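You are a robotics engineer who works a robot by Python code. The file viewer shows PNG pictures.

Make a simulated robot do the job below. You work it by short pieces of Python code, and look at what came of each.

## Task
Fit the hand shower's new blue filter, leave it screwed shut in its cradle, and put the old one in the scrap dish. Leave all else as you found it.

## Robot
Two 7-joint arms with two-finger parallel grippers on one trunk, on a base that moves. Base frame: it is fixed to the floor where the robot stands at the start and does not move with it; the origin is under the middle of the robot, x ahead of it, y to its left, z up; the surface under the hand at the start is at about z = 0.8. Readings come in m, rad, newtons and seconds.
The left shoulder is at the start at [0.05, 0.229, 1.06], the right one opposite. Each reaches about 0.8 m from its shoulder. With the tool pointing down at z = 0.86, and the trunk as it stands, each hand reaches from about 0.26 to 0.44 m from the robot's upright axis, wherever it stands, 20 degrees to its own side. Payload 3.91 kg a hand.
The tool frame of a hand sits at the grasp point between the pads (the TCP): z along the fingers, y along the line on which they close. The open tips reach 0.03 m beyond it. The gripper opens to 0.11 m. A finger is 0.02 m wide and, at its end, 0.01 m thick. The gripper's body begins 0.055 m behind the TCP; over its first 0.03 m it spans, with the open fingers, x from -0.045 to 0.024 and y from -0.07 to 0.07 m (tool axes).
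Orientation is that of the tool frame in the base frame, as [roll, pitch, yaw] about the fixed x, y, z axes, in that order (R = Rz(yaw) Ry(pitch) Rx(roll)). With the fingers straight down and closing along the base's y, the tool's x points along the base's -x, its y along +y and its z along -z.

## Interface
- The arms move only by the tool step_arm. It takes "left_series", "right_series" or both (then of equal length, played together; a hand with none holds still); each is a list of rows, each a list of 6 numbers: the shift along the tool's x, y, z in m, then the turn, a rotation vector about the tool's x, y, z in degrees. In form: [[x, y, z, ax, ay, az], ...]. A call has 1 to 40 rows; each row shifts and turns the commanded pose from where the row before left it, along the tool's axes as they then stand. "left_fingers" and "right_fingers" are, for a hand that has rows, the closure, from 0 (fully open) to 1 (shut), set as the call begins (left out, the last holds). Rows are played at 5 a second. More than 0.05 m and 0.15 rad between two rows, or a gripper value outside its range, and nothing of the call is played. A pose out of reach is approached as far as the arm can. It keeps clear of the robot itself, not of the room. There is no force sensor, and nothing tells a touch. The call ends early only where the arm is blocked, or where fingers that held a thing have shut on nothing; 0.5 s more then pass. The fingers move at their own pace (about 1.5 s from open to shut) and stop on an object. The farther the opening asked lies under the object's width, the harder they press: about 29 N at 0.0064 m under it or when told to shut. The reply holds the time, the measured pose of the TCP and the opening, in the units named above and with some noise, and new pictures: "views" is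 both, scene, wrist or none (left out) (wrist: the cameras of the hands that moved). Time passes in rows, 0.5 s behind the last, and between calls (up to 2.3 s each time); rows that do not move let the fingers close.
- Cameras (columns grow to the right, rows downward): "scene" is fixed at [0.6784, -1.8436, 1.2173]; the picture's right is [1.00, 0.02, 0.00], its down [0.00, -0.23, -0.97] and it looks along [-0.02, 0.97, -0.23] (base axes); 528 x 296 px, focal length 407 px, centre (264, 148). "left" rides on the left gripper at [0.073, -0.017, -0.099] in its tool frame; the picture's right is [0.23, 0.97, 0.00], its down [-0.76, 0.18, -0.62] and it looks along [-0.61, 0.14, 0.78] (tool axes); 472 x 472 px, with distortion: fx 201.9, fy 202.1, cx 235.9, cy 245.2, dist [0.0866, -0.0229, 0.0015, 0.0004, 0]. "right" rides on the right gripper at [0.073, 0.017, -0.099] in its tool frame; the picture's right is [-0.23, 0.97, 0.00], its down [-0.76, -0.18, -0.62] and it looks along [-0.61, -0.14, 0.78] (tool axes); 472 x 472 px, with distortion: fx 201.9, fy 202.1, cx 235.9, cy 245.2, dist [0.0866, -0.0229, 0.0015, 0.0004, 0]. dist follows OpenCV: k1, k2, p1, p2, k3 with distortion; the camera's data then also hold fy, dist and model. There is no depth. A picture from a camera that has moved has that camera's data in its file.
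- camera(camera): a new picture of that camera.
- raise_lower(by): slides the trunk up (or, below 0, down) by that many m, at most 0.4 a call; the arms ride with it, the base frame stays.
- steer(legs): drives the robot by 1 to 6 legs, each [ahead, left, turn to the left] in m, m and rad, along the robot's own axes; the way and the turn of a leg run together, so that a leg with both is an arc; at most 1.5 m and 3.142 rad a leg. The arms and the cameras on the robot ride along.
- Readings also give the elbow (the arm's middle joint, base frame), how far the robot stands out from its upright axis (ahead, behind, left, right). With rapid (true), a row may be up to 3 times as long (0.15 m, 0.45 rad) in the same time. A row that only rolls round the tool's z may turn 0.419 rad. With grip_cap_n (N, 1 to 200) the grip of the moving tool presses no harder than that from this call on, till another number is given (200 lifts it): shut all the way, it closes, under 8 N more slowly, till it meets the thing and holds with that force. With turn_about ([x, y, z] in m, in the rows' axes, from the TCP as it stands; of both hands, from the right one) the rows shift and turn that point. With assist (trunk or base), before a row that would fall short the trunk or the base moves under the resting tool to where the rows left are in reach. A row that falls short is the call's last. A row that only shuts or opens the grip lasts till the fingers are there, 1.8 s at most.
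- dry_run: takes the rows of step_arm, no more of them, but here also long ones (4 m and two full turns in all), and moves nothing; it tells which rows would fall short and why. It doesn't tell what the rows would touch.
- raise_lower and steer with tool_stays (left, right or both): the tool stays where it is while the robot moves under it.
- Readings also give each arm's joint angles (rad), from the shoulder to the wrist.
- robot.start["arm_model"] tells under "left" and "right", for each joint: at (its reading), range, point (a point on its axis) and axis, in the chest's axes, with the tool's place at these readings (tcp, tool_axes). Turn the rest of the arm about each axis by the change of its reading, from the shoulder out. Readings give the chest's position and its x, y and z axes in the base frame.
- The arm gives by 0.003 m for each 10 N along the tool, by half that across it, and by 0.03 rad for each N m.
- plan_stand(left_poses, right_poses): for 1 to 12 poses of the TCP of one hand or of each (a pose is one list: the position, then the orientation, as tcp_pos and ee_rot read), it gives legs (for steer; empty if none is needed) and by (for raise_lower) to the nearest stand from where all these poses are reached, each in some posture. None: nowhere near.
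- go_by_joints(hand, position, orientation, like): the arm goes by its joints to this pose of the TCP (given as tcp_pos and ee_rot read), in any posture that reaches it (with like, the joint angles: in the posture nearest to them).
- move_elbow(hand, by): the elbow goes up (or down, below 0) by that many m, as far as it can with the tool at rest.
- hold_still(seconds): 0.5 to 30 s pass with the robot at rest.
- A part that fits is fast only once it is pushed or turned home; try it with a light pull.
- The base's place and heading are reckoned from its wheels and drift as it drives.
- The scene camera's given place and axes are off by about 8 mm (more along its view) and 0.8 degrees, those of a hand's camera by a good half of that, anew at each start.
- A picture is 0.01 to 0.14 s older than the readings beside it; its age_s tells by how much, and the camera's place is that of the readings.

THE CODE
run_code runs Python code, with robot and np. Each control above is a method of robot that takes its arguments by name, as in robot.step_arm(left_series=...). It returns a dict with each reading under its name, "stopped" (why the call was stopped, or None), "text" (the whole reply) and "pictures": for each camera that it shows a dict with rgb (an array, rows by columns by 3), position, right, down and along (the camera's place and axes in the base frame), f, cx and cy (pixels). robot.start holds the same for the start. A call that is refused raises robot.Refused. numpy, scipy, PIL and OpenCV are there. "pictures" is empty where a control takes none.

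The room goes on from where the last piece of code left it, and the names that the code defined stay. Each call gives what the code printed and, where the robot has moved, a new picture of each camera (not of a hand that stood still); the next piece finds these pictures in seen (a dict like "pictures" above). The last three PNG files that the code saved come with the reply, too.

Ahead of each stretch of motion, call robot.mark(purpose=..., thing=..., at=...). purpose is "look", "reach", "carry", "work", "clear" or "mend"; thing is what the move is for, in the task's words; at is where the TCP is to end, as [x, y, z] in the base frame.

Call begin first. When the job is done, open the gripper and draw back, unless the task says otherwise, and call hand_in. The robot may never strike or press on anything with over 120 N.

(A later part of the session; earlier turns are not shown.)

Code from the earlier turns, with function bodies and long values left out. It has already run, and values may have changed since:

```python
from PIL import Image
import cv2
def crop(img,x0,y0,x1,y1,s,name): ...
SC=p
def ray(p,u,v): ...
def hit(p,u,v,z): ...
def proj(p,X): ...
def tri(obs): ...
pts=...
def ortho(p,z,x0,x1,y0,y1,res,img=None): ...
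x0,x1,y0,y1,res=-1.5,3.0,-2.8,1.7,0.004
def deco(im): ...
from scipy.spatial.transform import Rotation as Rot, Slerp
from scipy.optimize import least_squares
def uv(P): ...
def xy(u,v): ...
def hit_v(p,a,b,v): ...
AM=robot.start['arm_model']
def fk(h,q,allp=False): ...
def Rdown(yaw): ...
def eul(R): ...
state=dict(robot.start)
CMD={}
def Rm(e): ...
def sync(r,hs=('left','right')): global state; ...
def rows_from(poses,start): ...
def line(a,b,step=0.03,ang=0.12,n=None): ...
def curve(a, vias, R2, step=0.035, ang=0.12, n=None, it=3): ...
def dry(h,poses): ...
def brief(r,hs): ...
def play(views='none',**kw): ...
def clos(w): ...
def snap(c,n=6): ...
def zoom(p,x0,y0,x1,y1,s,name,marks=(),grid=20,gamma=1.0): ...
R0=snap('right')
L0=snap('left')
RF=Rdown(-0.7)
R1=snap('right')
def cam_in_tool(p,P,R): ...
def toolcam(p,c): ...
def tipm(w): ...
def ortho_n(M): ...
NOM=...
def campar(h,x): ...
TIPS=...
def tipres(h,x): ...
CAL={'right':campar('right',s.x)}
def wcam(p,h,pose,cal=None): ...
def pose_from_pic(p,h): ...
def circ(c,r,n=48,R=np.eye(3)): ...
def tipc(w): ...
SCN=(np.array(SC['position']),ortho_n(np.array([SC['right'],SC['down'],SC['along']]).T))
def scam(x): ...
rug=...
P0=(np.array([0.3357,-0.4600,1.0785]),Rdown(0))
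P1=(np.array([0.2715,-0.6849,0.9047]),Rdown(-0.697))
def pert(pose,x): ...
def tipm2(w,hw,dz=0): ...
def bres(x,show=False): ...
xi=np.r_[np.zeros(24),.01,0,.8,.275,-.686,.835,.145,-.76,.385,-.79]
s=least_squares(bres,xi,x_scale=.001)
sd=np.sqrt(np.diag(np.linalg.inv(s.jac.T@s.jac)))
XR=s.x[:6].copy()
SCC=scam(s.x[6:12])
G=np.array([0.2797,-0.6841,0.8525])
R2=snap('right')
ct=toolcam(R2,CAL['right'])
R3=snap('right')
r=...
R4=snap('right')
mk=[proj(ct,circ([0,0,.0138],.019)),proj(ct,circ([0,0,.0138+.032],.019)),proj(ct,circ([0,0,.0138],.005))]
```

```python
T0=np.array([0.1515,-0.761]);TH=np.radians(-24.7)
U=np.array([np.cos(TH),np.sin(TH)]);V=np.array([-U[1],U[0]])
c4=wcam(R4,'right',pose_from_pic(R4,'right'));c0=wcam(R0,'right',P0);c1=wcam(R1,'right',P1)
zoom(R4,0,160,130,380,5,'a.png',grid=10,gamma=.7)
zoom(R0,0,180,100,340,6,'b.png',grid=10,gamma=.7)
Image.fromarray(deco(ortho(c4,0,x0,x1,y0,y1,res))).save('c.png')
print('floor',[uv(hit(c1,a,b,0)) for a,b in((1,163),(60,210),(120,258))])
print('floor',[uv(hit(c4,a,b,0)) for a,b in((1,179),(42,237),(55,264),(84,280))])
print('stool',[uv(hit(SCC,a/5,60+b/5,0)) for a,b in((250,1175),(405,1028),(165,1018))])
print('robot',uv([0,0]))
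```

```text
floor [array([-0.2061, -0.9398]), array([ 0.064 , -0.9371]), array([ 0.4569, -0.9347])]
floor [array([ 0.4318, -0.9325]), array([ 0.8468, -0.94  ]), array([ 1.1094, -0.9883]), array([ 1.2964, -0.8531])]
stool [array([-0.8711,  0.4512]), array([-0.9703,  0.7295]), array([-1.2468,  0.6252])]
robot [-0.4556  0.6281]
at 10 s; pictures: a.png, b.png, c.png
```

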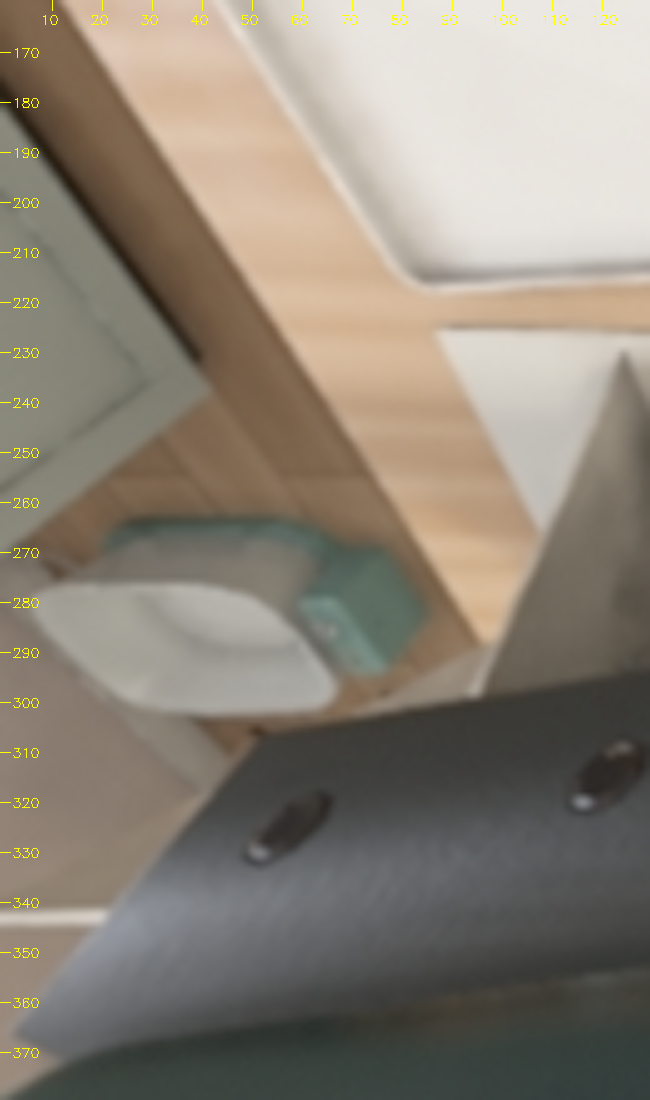

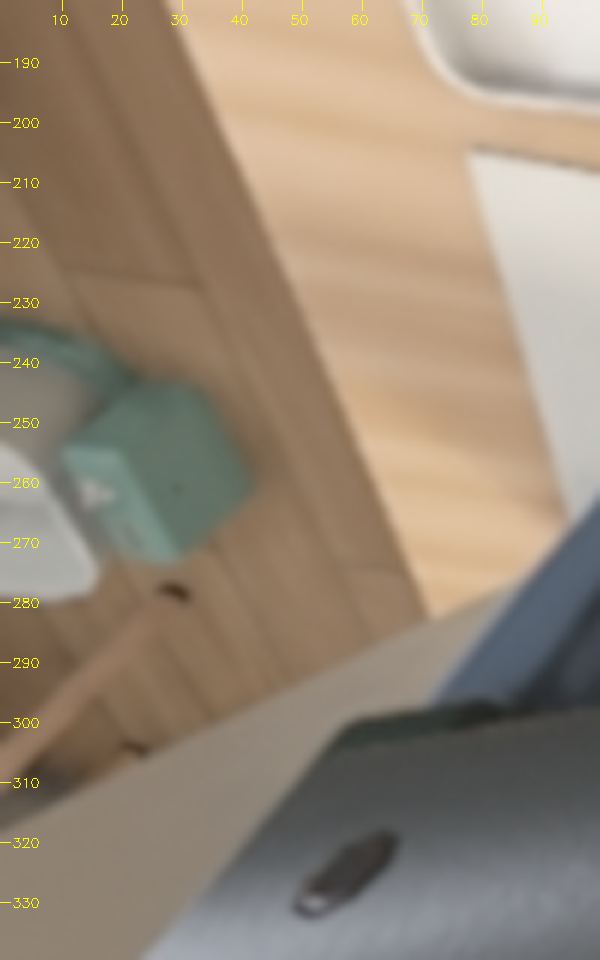

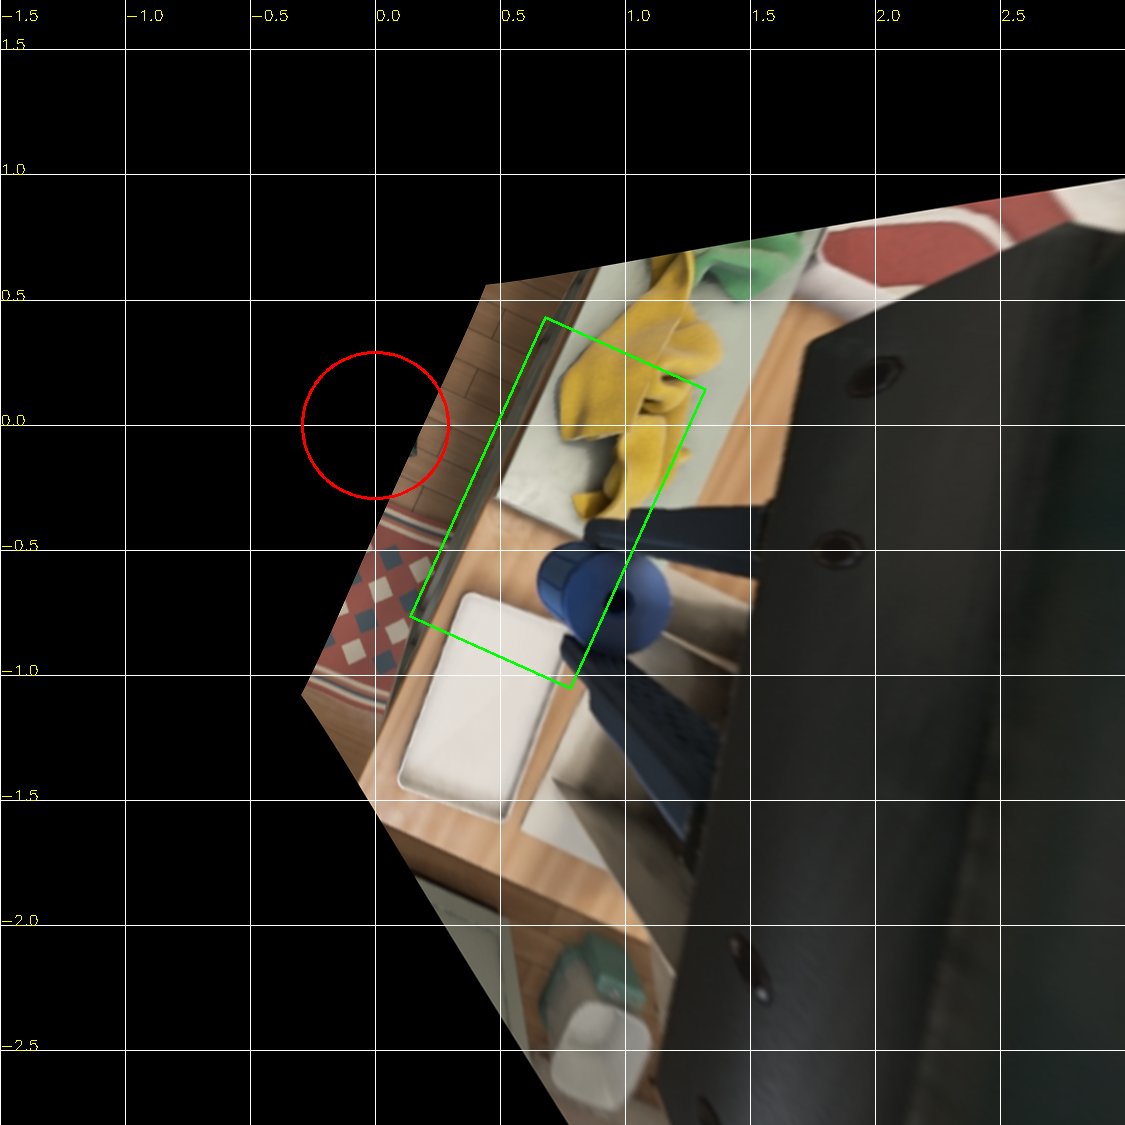

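```python
def leg(a,b):
    # a,b: (u,v,heading rel. to the table's u axis) -> body twist
    d=np.array(b[:2])-a[:2];th=b[2]-a[2];m=a[2]+th/2
    k=1 if abs(th)<1e-6 else (th/2)/np.sin(th/2)
    return [float(k*(np.cos(m)*d[0]+np.sin(m)*d[1])),float(k*(-np.sin(m)*d[0]+np.cos(m)*d[1])),float(th)]
def where(r): 
    x,y,h=r['robot x, y, heading'];return np.r_[uv([x,y]),h-TH]
w0=where(state);print(w0)
way=[w0,np.array([-0.44,-0.03,w0[2]]),np.array([-0.30,-0.30,np.radians(57)])]
legs=[leg(way[i],way[i+1]) for i in range(len(way)-1)];print(legs)
robot.mark(purpose='carry',thing='new blue filter',at=[float(a) for a in xy(0.70,1.05)]+[1.13])
r=robot.steer(legs=legs);sync(r);print(r['text']);print(where(r))
R5=snap('right');L5=snap('left')
```

```text
[-0.4575  0.6312  0.4301]
[[-0.2597714865044746, -0.6082538084234161, 0.0], [-0.07150089478614566, -0.299809552765052, 0.5647413483941686]]
clock: 18.7
left_tcp_pos: [0.1339, -0.7291, 1.1351]
left_ee_rot: [-3.142, 0.0, -2.591]
left_grip_width: 0.1101
left_joint angles: [2.026, 0.024, -1.3, 1.199, -1.216, 1.974, -1.829]
left_elbow: [-0.0784, -0.5563, 1.2015]
right_tcp_pos: [0.255, -1.0521, 1.1287]
right_ee_rot: [3.137, -0.002, -2.794]
right_grip_width: 0.0386
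right_joint angles: [0.021, 2.269, 0.305, 1.742, 2.327, -1.709, 0.532]
right_elbow: [0.057, -1.2717, 1.2636]
trunk travel left (down, up): [-0.28, 0.223]
robot x, y, heading: [-0.2387, -0.9123, 0.55]
stands out: [0.46, 0.295, 0.295, 0.534]
chest position: [-0.2409, -0.9117, 1.0613]
chest axes: [[0.8517, 0.5241, 0.0], [-0.5241, 0.8517, -0.0004], [-0.0002, 0.0004, 1.0]]
[-0.2913 -0.3005  0.9811]
at 19 s; pictures: scene, right, left
```

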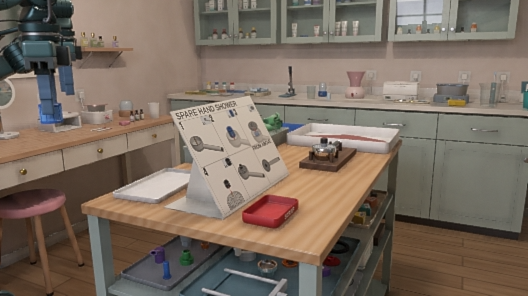

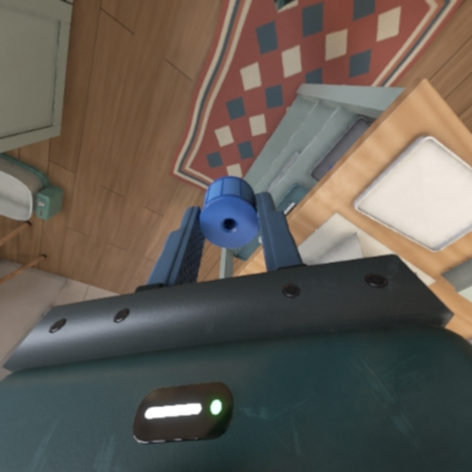

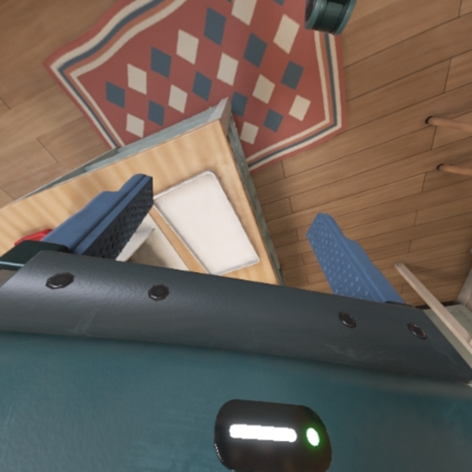

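```python
c5=wcam(R5,'right',pose_from_pic(R5,'right'))
print('corner by right',uv(hit(c5,424,78,.8)),'edge',uv(hit(c5,290,217,.8)),uv(hit(c5,471,139,.8)))
print('corner by left',uv(hit(L5,219,119,.8)),uv(hit(L5,1,207,.8)),uv(hit(L5,277,280,.8)))
print('cab',uv(hit(c5,72,2,.1)),uv(hit(c5,61,135,.1)),'bin',uv(hit(c5,63,190,0)),uv(hit(c5,62,212,0)),'wall',uv(hit(c5,40,268,0)),uv(hit(c5,90,283,0)))
Image.fromarray(deco(ortho(c5,0,x0,x1,y0,y1,res))).save('c.png')
```

```text
corner by right [ 0.001  -0.0053] edge [ 0.2954 -0.0127] [0.0057 0.1519]
corner by left [-0.006  -0.0096] [ 0.5267 -0.0154] [-0.0053  0.4531]
cab [ 0.29   -0.8489] [ 0.7804 -0.8481] bin [ 1.168  -0.8673] [ 1.3416 -0.8585] wall [ 1.9958 -0.9467] [ 1.9945 -0.5947]
at 19 s; pictures: c.png
```

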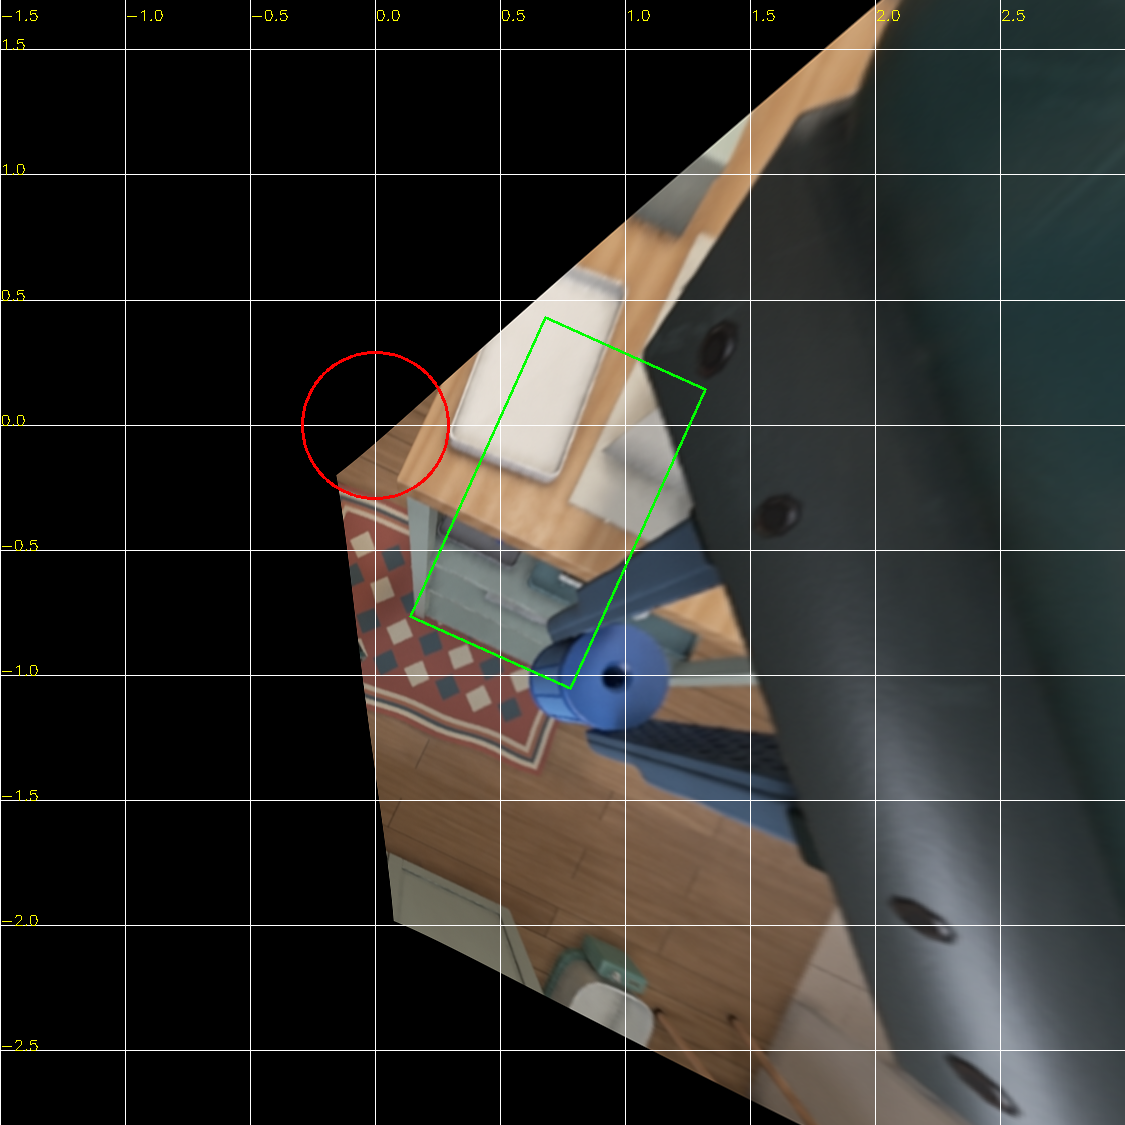

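```python
def ortho_uv(p,z,u0,u1,v0,v1,res):
    us=np.arange(u0,u1,res);vs=np.arange(v1,v0,-res);A,B=np.meshgrid(us,vs)
    Pxy=T0+A.ravel()[:,None]*U+B.ravel()[:,None]*V
    P=np.c_[Pxy,np.full(A.size,z)]
    D=P-np.array(p['position']);dz=D@np.array(p['along'])
    rr=np.hypot(D@np.array(p['right']),D@np.array(p['down']))/np.maximum(dz,1e-6)
    q=proj(p,P);q[(dz<0.02)|(rr>1.7)]=-10
    m=q.reshape(A.shape+(2,)).astype(np.float32)
    return cv2.remap(p['rgb'],m[...,0],m[...,1],cv2.INTER_CUBIC)
ims=[ortho_uv(c,0,-.6,.9,-.6,.6,.0025) for c in (c1,c4,c5,L5)]
Image.fromarray(np.vstack([np.hstack(ims[:2]),np.hstack(ims[2:])])).save('a.png')
zoom(R5,150,0,330,200,5,'b.png')
zoom(L5,20,0,360,180,4,'c.png')
```

```text
at 19 s; pictures: a.png, b.png, c.png
```

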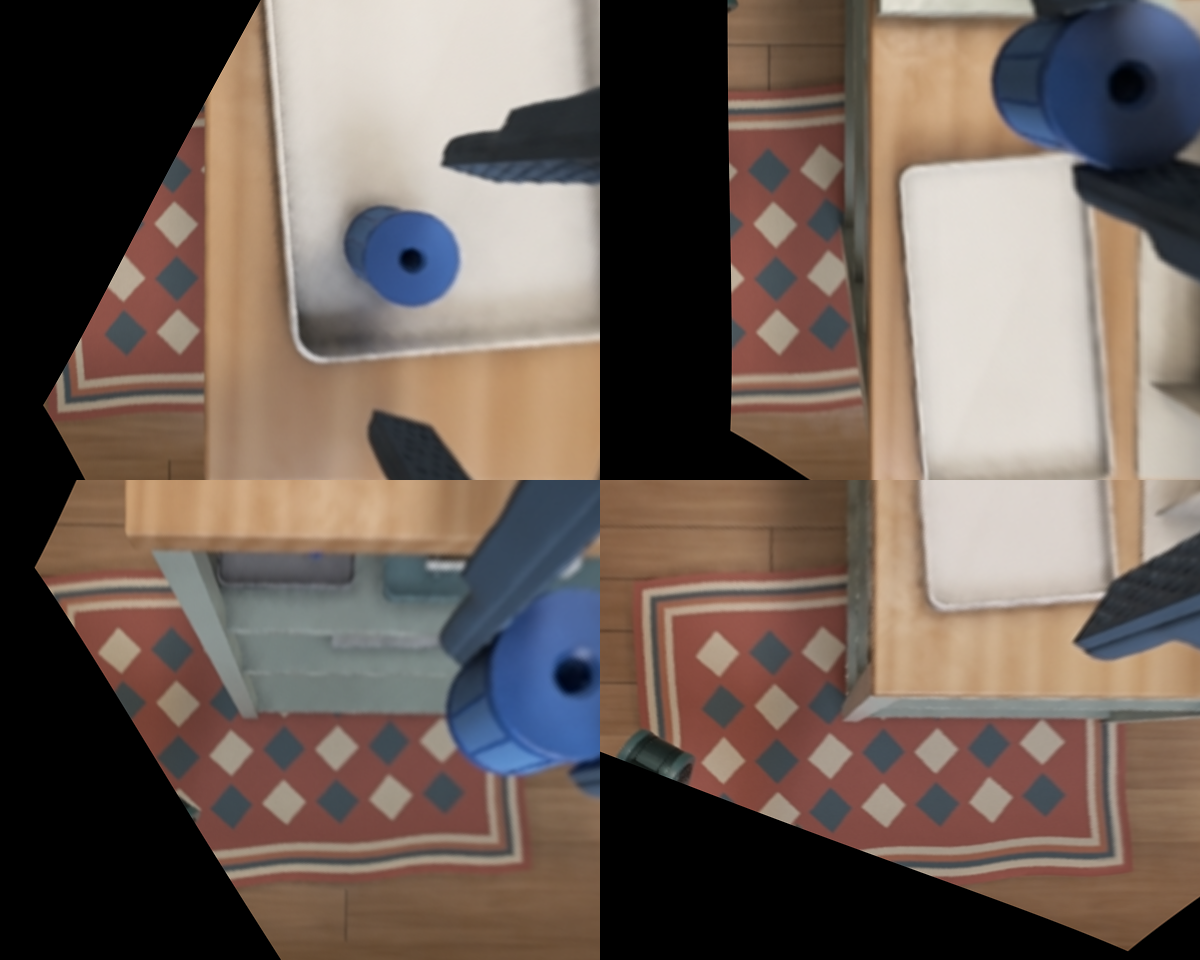

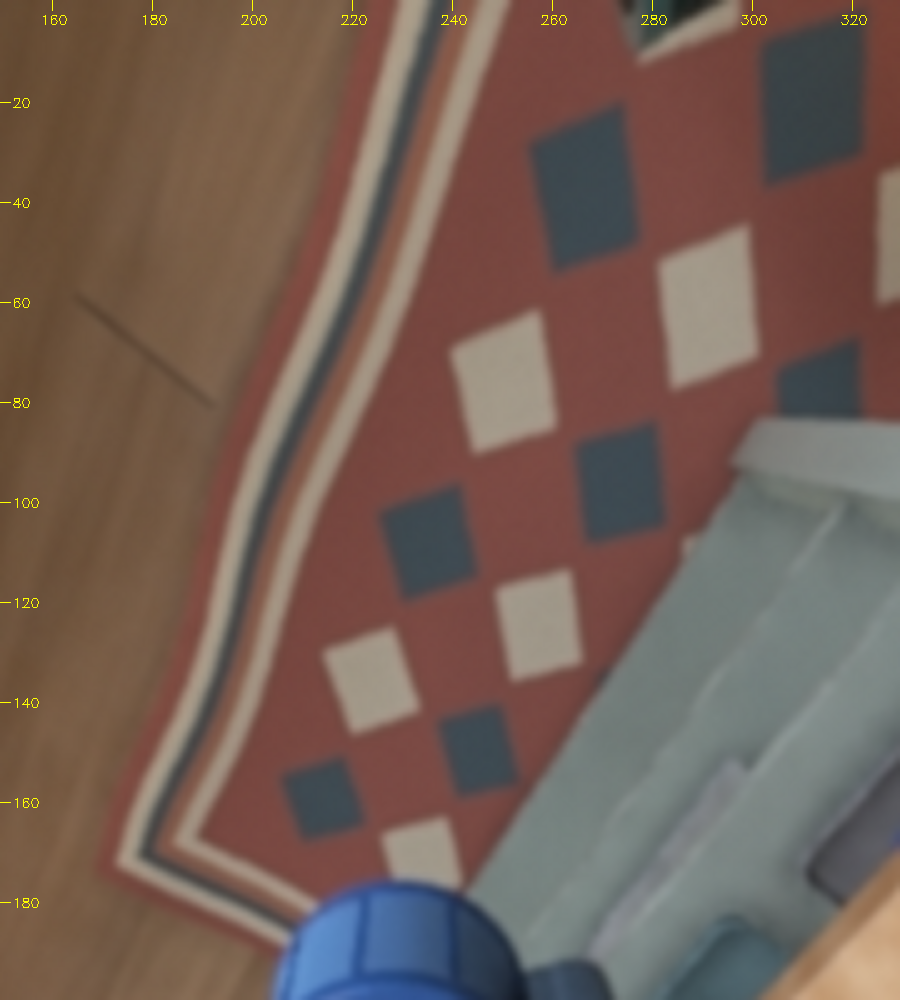

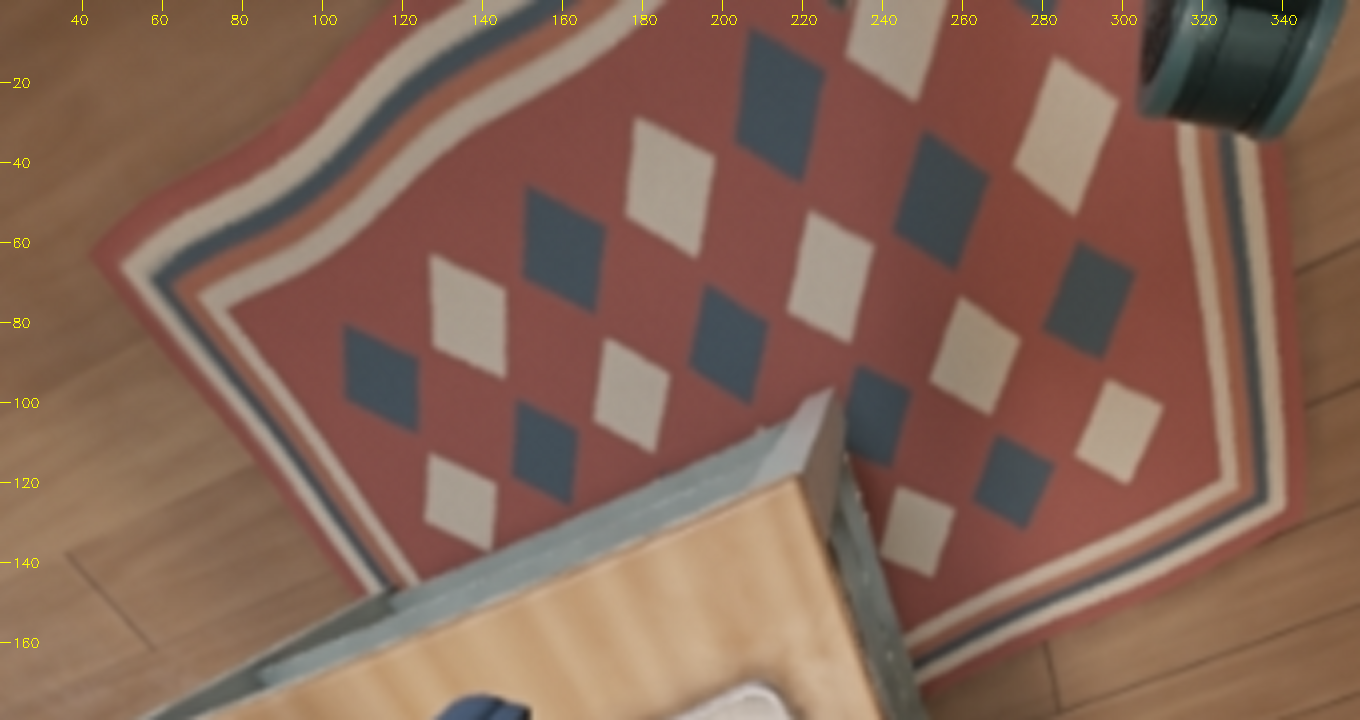

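```python
way=[where(state),np.array([0.0,-0.43,np.radians(89.5)]),np.array([0.70,-0.437,np.radians(89.5)]),np.array([1.125,-0.015,np.radians(179.5)])]
legs=[leg(way[i],way[i+1]) for i in range(len(way)-1)];print(legs)
r=robot.steer(legs=legs);sync(r);print(r['text']);print(where(r))
R6=snap('right');L6=snap('left');S6=snap('scene');st6=dict(state)
```

```text
[[-0.03841633819304811, -0.32100012535204575, 0.5809733552923255], [-0.0008911586125874785, -0.7000344318934085, 0.0], [0.0034490680218729848, -0.6652274758070174, 1.5707963267948966]]
clock: 34.1
left_tcp_pos: [0.8187, -1.0175, 1.1368]
left_ee_rot: [-3.142, 0.0, -0.432]
left_grip_width: 0.1101
left_joint angles: [2.026, 0.024, -1.3, 1.199, -1.216, 1.974, -1.829]
left_elbow: [0.7872, -1.2898, 1.2022]
right_tcp_pos: [1.0207, -0.7391, 1.1293]
right_ee_rot: [3.135, -0.004, -0.635]
right_grip_width: 0.0386
right_joint angles: [0.021, 2.269, 0.305, 1.742, 2.327, -1.709, 0.532]
right_elbow: [1.3079, -0.7837, 1.2649]
trunk travel left (down, up): [-0.28, 0.223]
robot x, y, heading: [1.1804, -1.2296, 2.708]
stands out: [0.459, 0.295, 0.295, 0.535]
chest position: [1.1771, -1.2289, 1.0591]
chest axes: [[-0.9076, 0.4198, 0.0], [-0.4198, -0.9076, 0.001], [0.0004, 0.0009, 1.0]]
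cut short: leg 3
[1.1306 0.0042 3.1391]
at 34 s; pictures: scene, right, left
```

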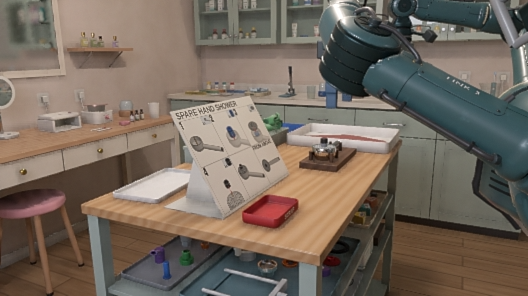

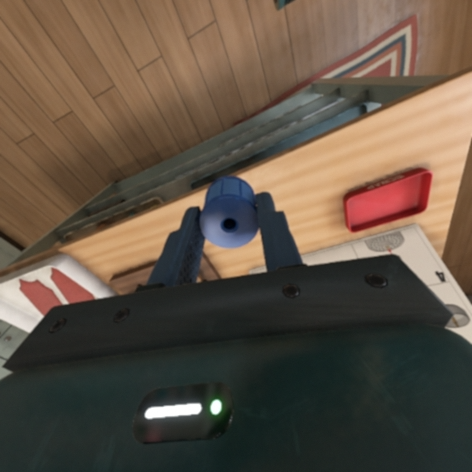

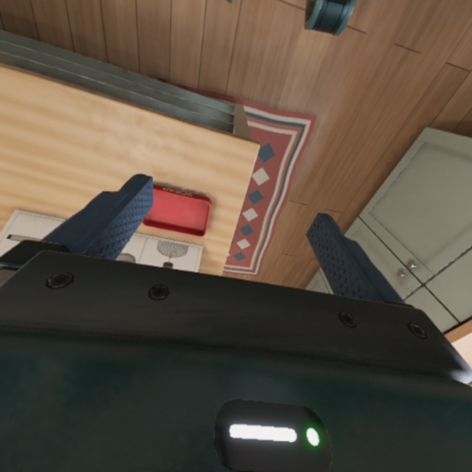

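```python
print(r['stopped'],r.keys())
c6=wcam(R6,'right',pose_from_pic(R6,'right'))
print('edge by right',[uv(hit(c6,a,b,.8)) for a,b in((470,73),(300,143),(150,210),(50,251))],'dish',uv(hit(c6,343,197,.828)),uv(hit(c6,431,170,.828)))
print('corner by left',uv(hit(L6,260,145,.8)),uv(hit(L6,1,66,.8)),uv(hit(L6,223,270,.8)))
print('filter in scene',proj(SCC,CMD['right'][0]-[0,0,.046]))
zoom(S6,295,75,365,175,10,'a.png',grid=5,marks=[proj(SCC,circ(CMD['right'][0]-[0,0,.046],.0195))])
print(proj(toolcam(L6,NOM['left']),tipm(.11)))
zoom(L5,120,160,350,260,6,'b.png',marks=[proj(toolcam(L0,NOM['left']),tipm(.11))],grid=10,gamma=.7)
zoom(L6,120,160,350,260,6,'c.png',marks=[proj(toolcam(L0,NOM['left']),tipm(.11))],grid=10,gamma=.7)
def hit_u(p,a,b,u):
    o,d=ray(p,a,b); t=(u-uv(o)[0])/(d[:2]@U); X=o+t*d; return X,uv(X)
print([uv(hit(SCC,a-.33,b-.33,z)) for a,b,z in (pts['cradle1'],pts['cradle2'],pts['cradle3'],pts['table near-right'],pts['table far-right'],pts['card front-far'])])
print('knob top',hit_u(SCC,323.6,138.3,0.49),'plate',hit_u(SCC,323.6,146,0.49))
```

```text
None dict_keys(['stopped', 'text', 'clock', 'left_tcp_pos', 'left_ee_rot', 'left_grip_width', 'left_joint angles', 'left_elbow', 'right_tcp_pos', 'right_ee_rot', 'right_grip_width', 'right_joint angles', 'right_elbow', 'trunk travel left (down, up)', 'robot x, y, heading', 'stands out', 'chest position', 'chest axes', 'cut short', 'pictures'])
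edge by right [array([0.6959, 0.0233]), array([0.7112, 0.2774]), array([0.7157, 0.6275]), array([0.7215, 0.9366])] dish [0.5821 0.2258] [0.5705 0.0778]
corner by left [ 0.701  -0.0053] [0.7106 0.4175] [0.3435 0.0007]
filter in scene [[397.7241 101.2688]]
[[156.9604 184.7723]
 [157.4385 211.4028]
 [312.2549 218.2032]
 [300.4635 239.5384]]
[array([0.4229, 0.5995]), array([0.5607, 0.607 ]), array([0.5621, 0.8994]), array([ 0.6981, -0.0008]), array([0.6977, 1.2482]), array([0.4159, 0.5136])]
knob top (array([ 0.8781, -0.3539,  0.9002]), array([0.49  , 0.6735])) plate (array([ 0.8793, -0.3512,  0.8704]), array([0.49  , 0.6764]))
at 34 s; pictures: a.png, b.png, c.png
```

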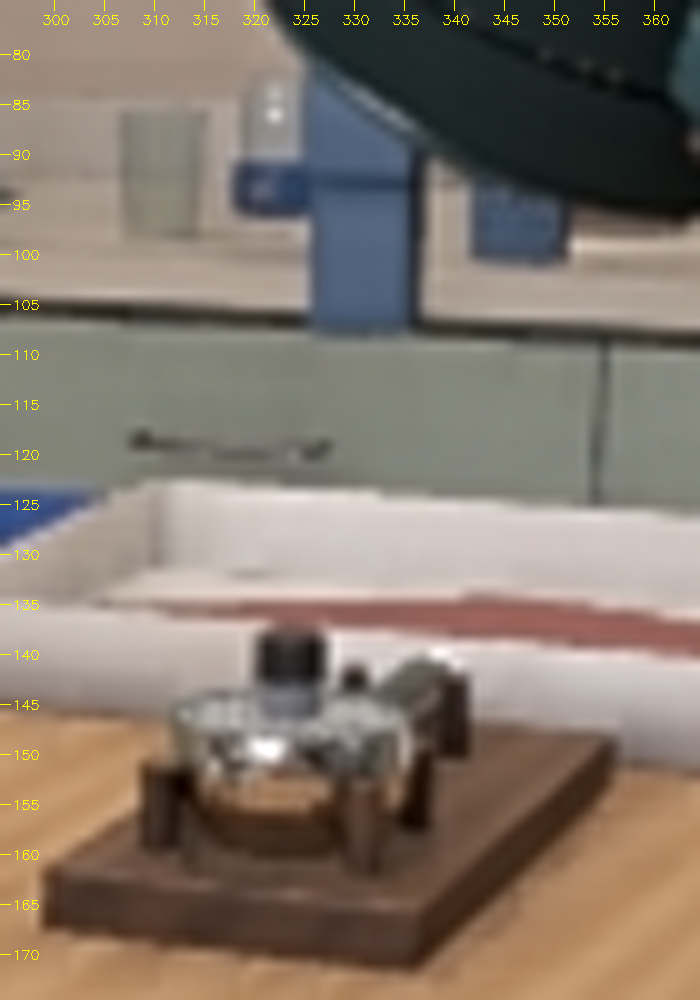

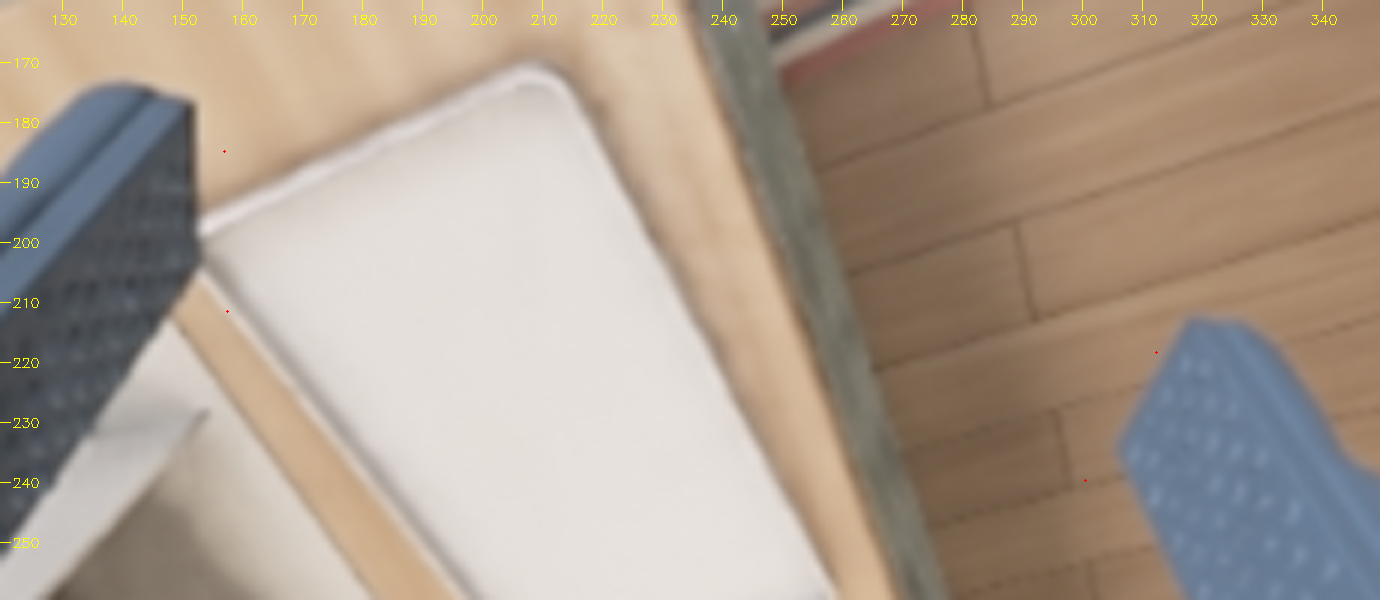

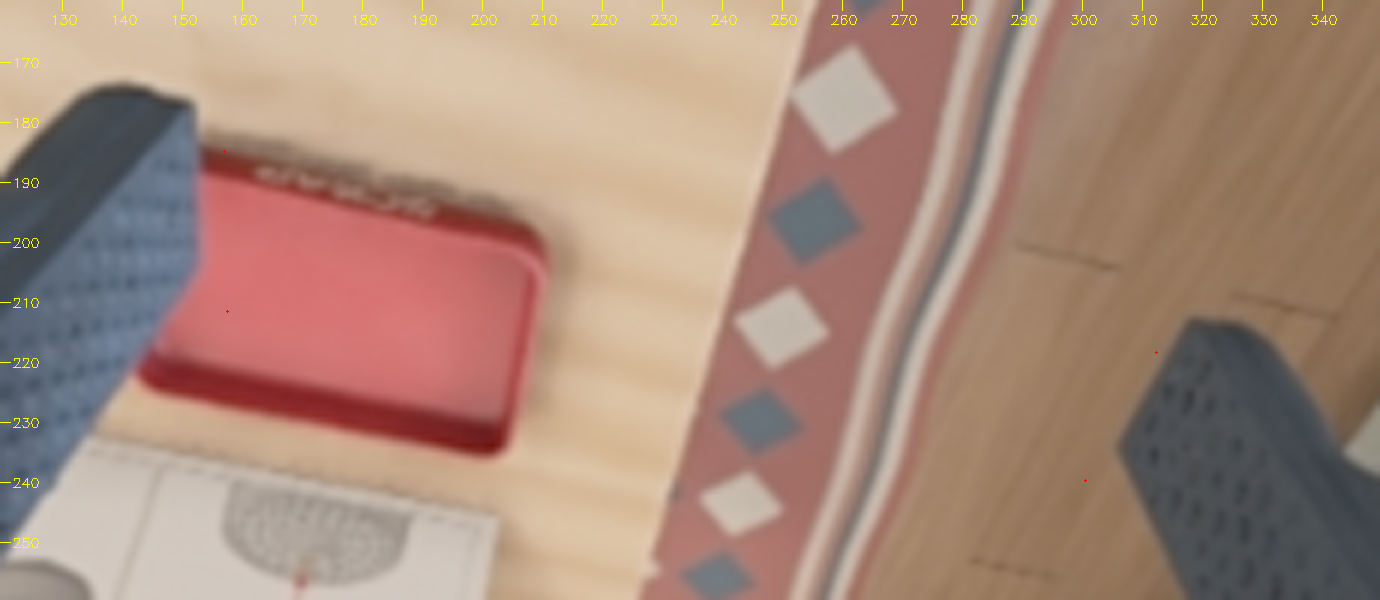

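```python
TIPS['left']=[(0.11,[(152.0,176.3),(152.8,204.0),(317.7,212.2),(305.5,234.3)])]
TIPS['right'].append((0.0386,None))
TIPS['right'].pop()
way=[where(state),np.array([1.062,0.69,np.radians(178.8)])]
legs=[leg(way[i],way[i+1]) for i in range(len(way)-1)];print(legs)
r=robot.steer(legs=legs);sync(r);print(r['text']);print(where(r))
R7=snap('right');L7=snap('left');S7=snap('scene');st7=dict(state)
```

```text
[[0.07661024551532578, -0.6849424037685985, -0.01844762267673783]]
clock: 40.5
left_tcp_pos: [1.0494, -0.3638, 1.136]
left_ee_rot: [-3.141, 0.0, -0.464]
left_grip_width: 0.1101
left_joint angles: [2.026, 0.024, -1.3, 1.199, -1.216, 1.974, -1.829]
left_elbow: [1.0144, -0.6343, 1.2042]
right_tcp_pos: [1.26, -0.0908, 1.1286]
right_ee_rot: [3.136, -0.003, -0.668]
right_grip_width: 0.0387
right_joint angles: [0.021, 2.269, 0.305, 1.742, 2.327, -1.709, 0.532]
right_elbow: [1.5492, -0.1448, 1.2621]
trunk travel left (down, up): [-0.28, 0.223]
robot x, y, heading: [1.4023, -0.5874, 2.672]
stands out: [0.46, 0.295, 0.295, 0.534]
chest position: [1.4024, -0.5886, 1.0602]
chest axes: [[-0.8938, 0.4485, -0.0001], [-0.4485, -0.8938, -0.0002], [-0.0002, -0.0001, 1.0]]
[1.0638 0.6804 3.1031]
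at 40 s; pictures: scene, right, left
```

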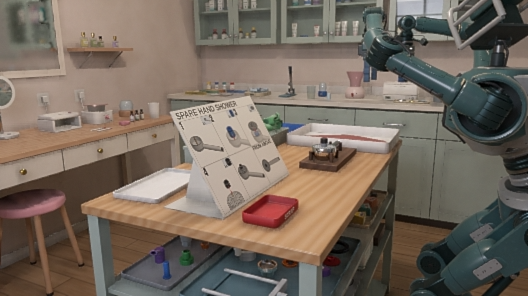

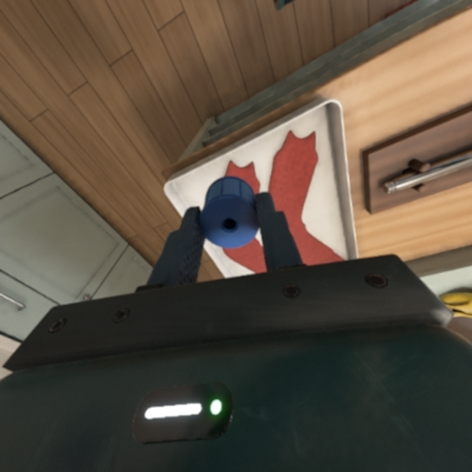

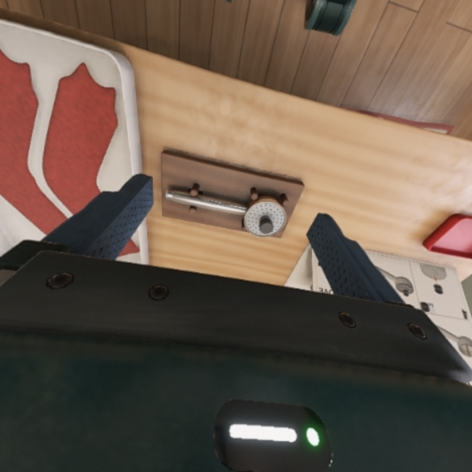

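```python
HD=2.677;B0=np.array([1.4023,-0.588,0]);RB=Rot.from_euler('z',HD).as_matrix()
def W(x,y,z): return B0+RB@np.array([x,y,z])
def Lc(P): return RB.T@(np.array(P)-B0)
def RW(yaw): return Rdown(HD+yaw)
def tipres(h,x):
    c=toolcam(R0,campar(h,x))
    return np.concatenate([(proj(c,tipm2(w,.0094))-np.array(o)).ravel()/0.4 for w,o in TIPS[h]]+[x[:3]/.004,x[3:6]/np.radians(.4)])
s=least_squares(lambda x:tipres('left',x),np.zeros(6),x_scale=.001);print(s.x[:3],np.degrees(s.x[3:]),s.fun)
XL=s.x.copy();CAL['left']=campar('left',XL)
for h,p_ in(('left',L7),('right',R7)):
    P,R=pose_from_pic(p_,h);print(h,Lc(P),eul(RB.T@R),Lc(CMD[h][0]),eul(RB.T@CMD[h][1]));P,R=fk(h,state[h+'_joint angles']);print(P,eul(R))
CMD['left']=(W(0.4144,-0.042,1.136),RW(0));CMD['right']=(W(0.3495,-0.38,1.1295),RW(-0.2))
PL7=CMD['left']
l7=wcam(L7,'left',PL7);r7=wcam(R7,'right',pose_from_pic(R7,'right'))
for k,(a,b,z) in {'cr1':(162,151,.82),'cr2':(304,184,.82),'cr3':(280,237,.82),'cr4':(162,215,.82),'knob':(265.5,226.5,.9),'plate':(265,217.5,.87),'e1':(100,35,.8),'e2':(400,122,.8),'card':(309,244,.8),'dish':(423,244,.828),'dish2':(456,213,.828)}.items(): print(k,Lc(hit(l7,a,b,z)))
print([Lc(hit(r7,a,b,.82)) for a,b in((367,152),(371,213))])
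zoom(L7,150,140,320,250,8,'a.png',grid=10)
zoom(R7,350,90,472,230,7,'b.png',grid=10)
zoom(L7,280,200,472,380,6,'c.png',grid=10)
```

```text
[-0.0078  0.0013  0.0051] [-0.0894 -0.0379  0.1469] [-0.2456  0.0944  0.3943 -0.2276 -0.075   0.4679 -0.0641 -0.3159 -1.9453
  0.3172  1.268  -0.2234 -0.0948  0.3671]
left [ 0.4147 -0.0412  1.1363] [-3.1411 -0.0012  3.1399] [ 0.4159 -0.0423  1.136 ] [-3.141  0.    -3.141]
[ 0.4145 -0.0422  0.0755] [-3.1407 -0.0007 -3.1407]
right [ 0.3482 -0.3792  1.1304] [ 3.1375 -0.0038  2.9384] [ 0.35   -0.3807  1.1286] [ 3.136  -0.003   2.9382]
[ 0.3485 -0.3799  0.0688] [ 3.1377 -0.0035  2.9401]
cr1 [ 0.4809 -0.1677  0.82  ]
cr2 [0.4791 0.1174 0.82  ]
cr3 [0.6181 0.1186 0.82  ]
cr4 [ 0.6201 -0.1687  0.82  ]
knob [0.548  0.0478 0.9   ]
plate [0.5453 0.0495 0.87  ]
e1 [ 0.3523 -0.2561  0.8   ]
e2 [0.3479 0.2395 0.8   ]
card [0.636  0.2108 0.8   ]
dish [0.5569 0.4535 0.828 ]
dish2 [0.4703 0.4533 0.828 ]
[array([ 0.4789, -0.1705,  0.82  ]), array([ 0.6179, -0.1682,  0.82  ])]
at 40 s; pictures: a.png, b.png, c.png
```

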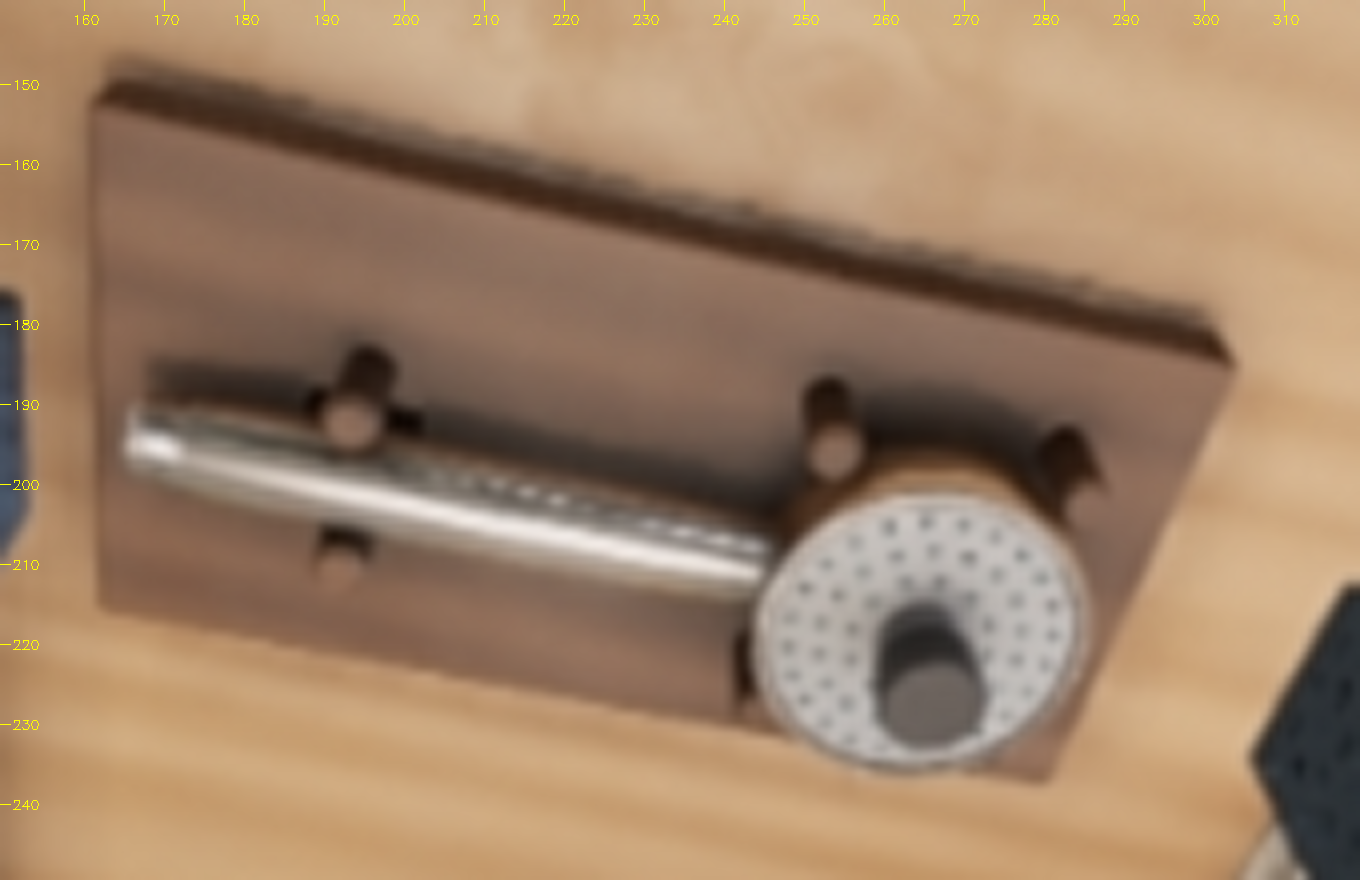

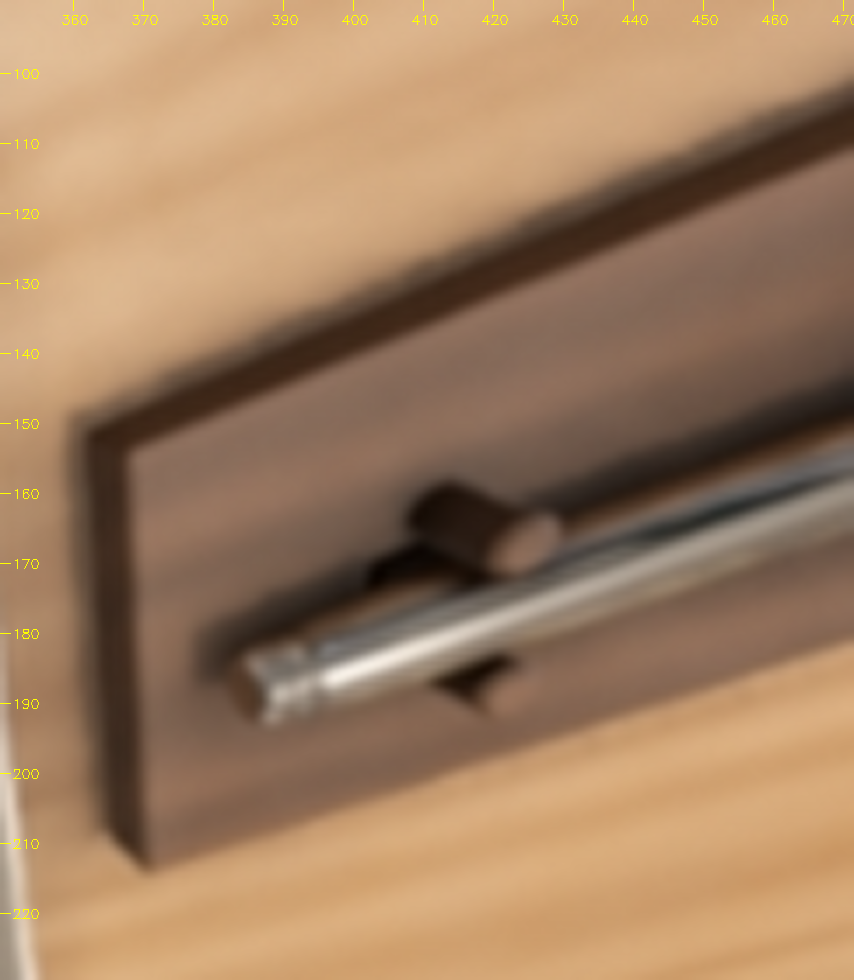

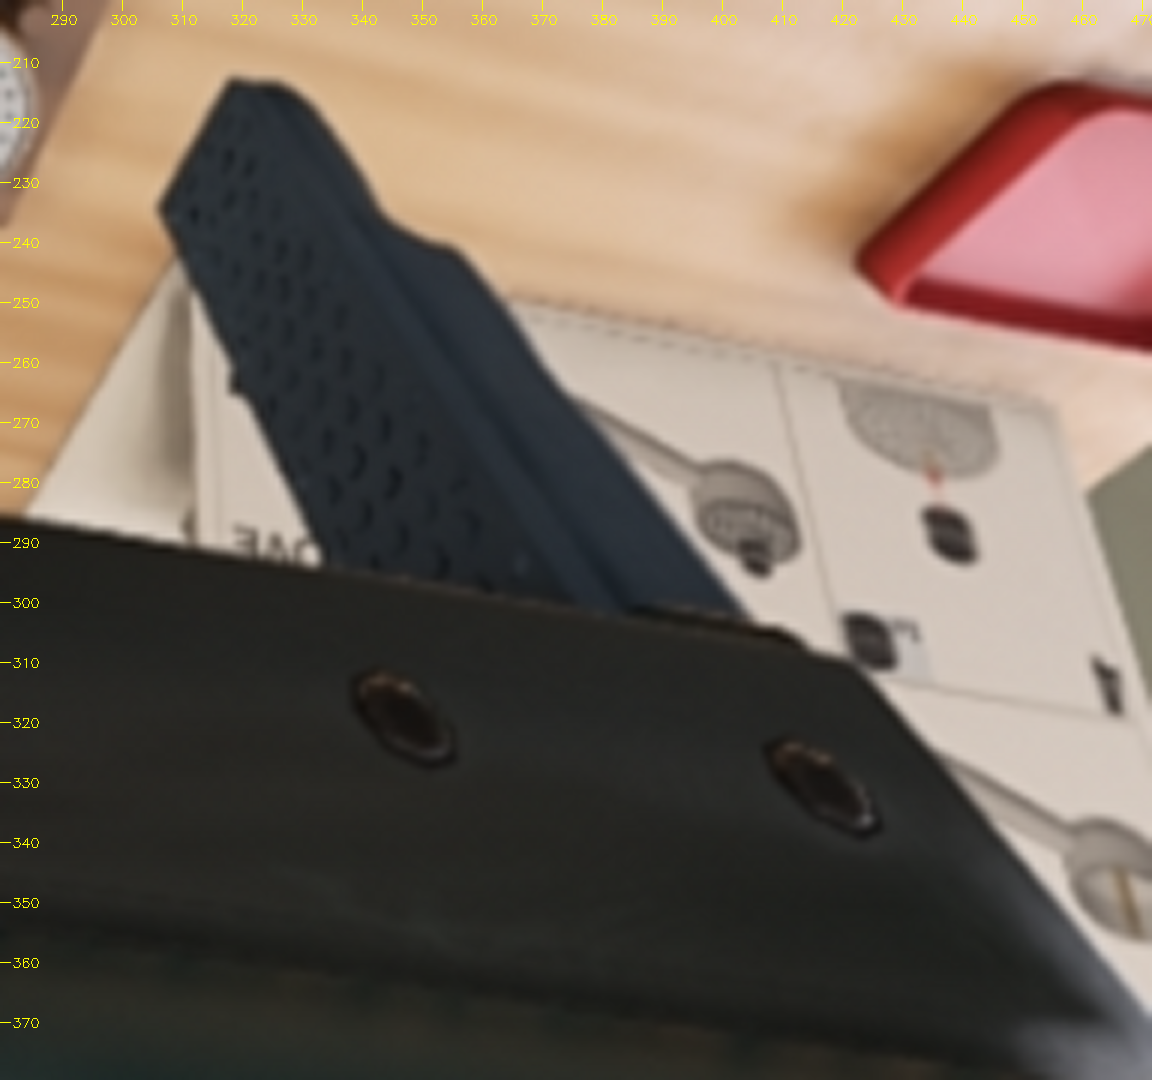

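```python
def ik_path(h,q,poses,cz=1.0603):
    q=np.array(q,float);rg=np.array(AM[h]['range'])
    for P,R in poses:
        Pl=Lc(P)-[0,0,cz];Rl=RB.T@R;q0=q.copy()
        def f(x):
            p_,r_=fk(h,x);return np.r_[(p_-Pl)*100,Rot.from_matrix(r_@Rl.T).as_rotvec()*30,(x-q0)*.1]
        q=least_squares(f,np.clip(q,rg[:,0]+1e-3,rg[:,1]-1e-3),bounds=(rg[:,0],rg[:,1])).x
    return q
path=curve(CMD['left'],[W(.53,.04,1.03),W(.547,.049,.96)],RW(0))
q=ik_path('left',state['left_joint angles'],path);print(q,fk('left',q,True)[2][3])
for yaw in(-0.4,-0.8):
    path=curve(CMD['left'],[W(.53,.04,1.03),W(.547,.049,.96)],RW(yaw))
    dry('left',path+[(W(.547,.049,.915),RW(yaw))]+[(W(.547,.049,.915),RW(yaw+a)) for a in np.arange(.4,5.7,.4)])
```

```text
[ 1.7089  0.2128 -1.4985  1.133  -1.4905  1.7195 -2.2104] [0.3541 0.2749 0.0437]
every row is in reach
every row is in reach
at 40 s; pictures: scene
```

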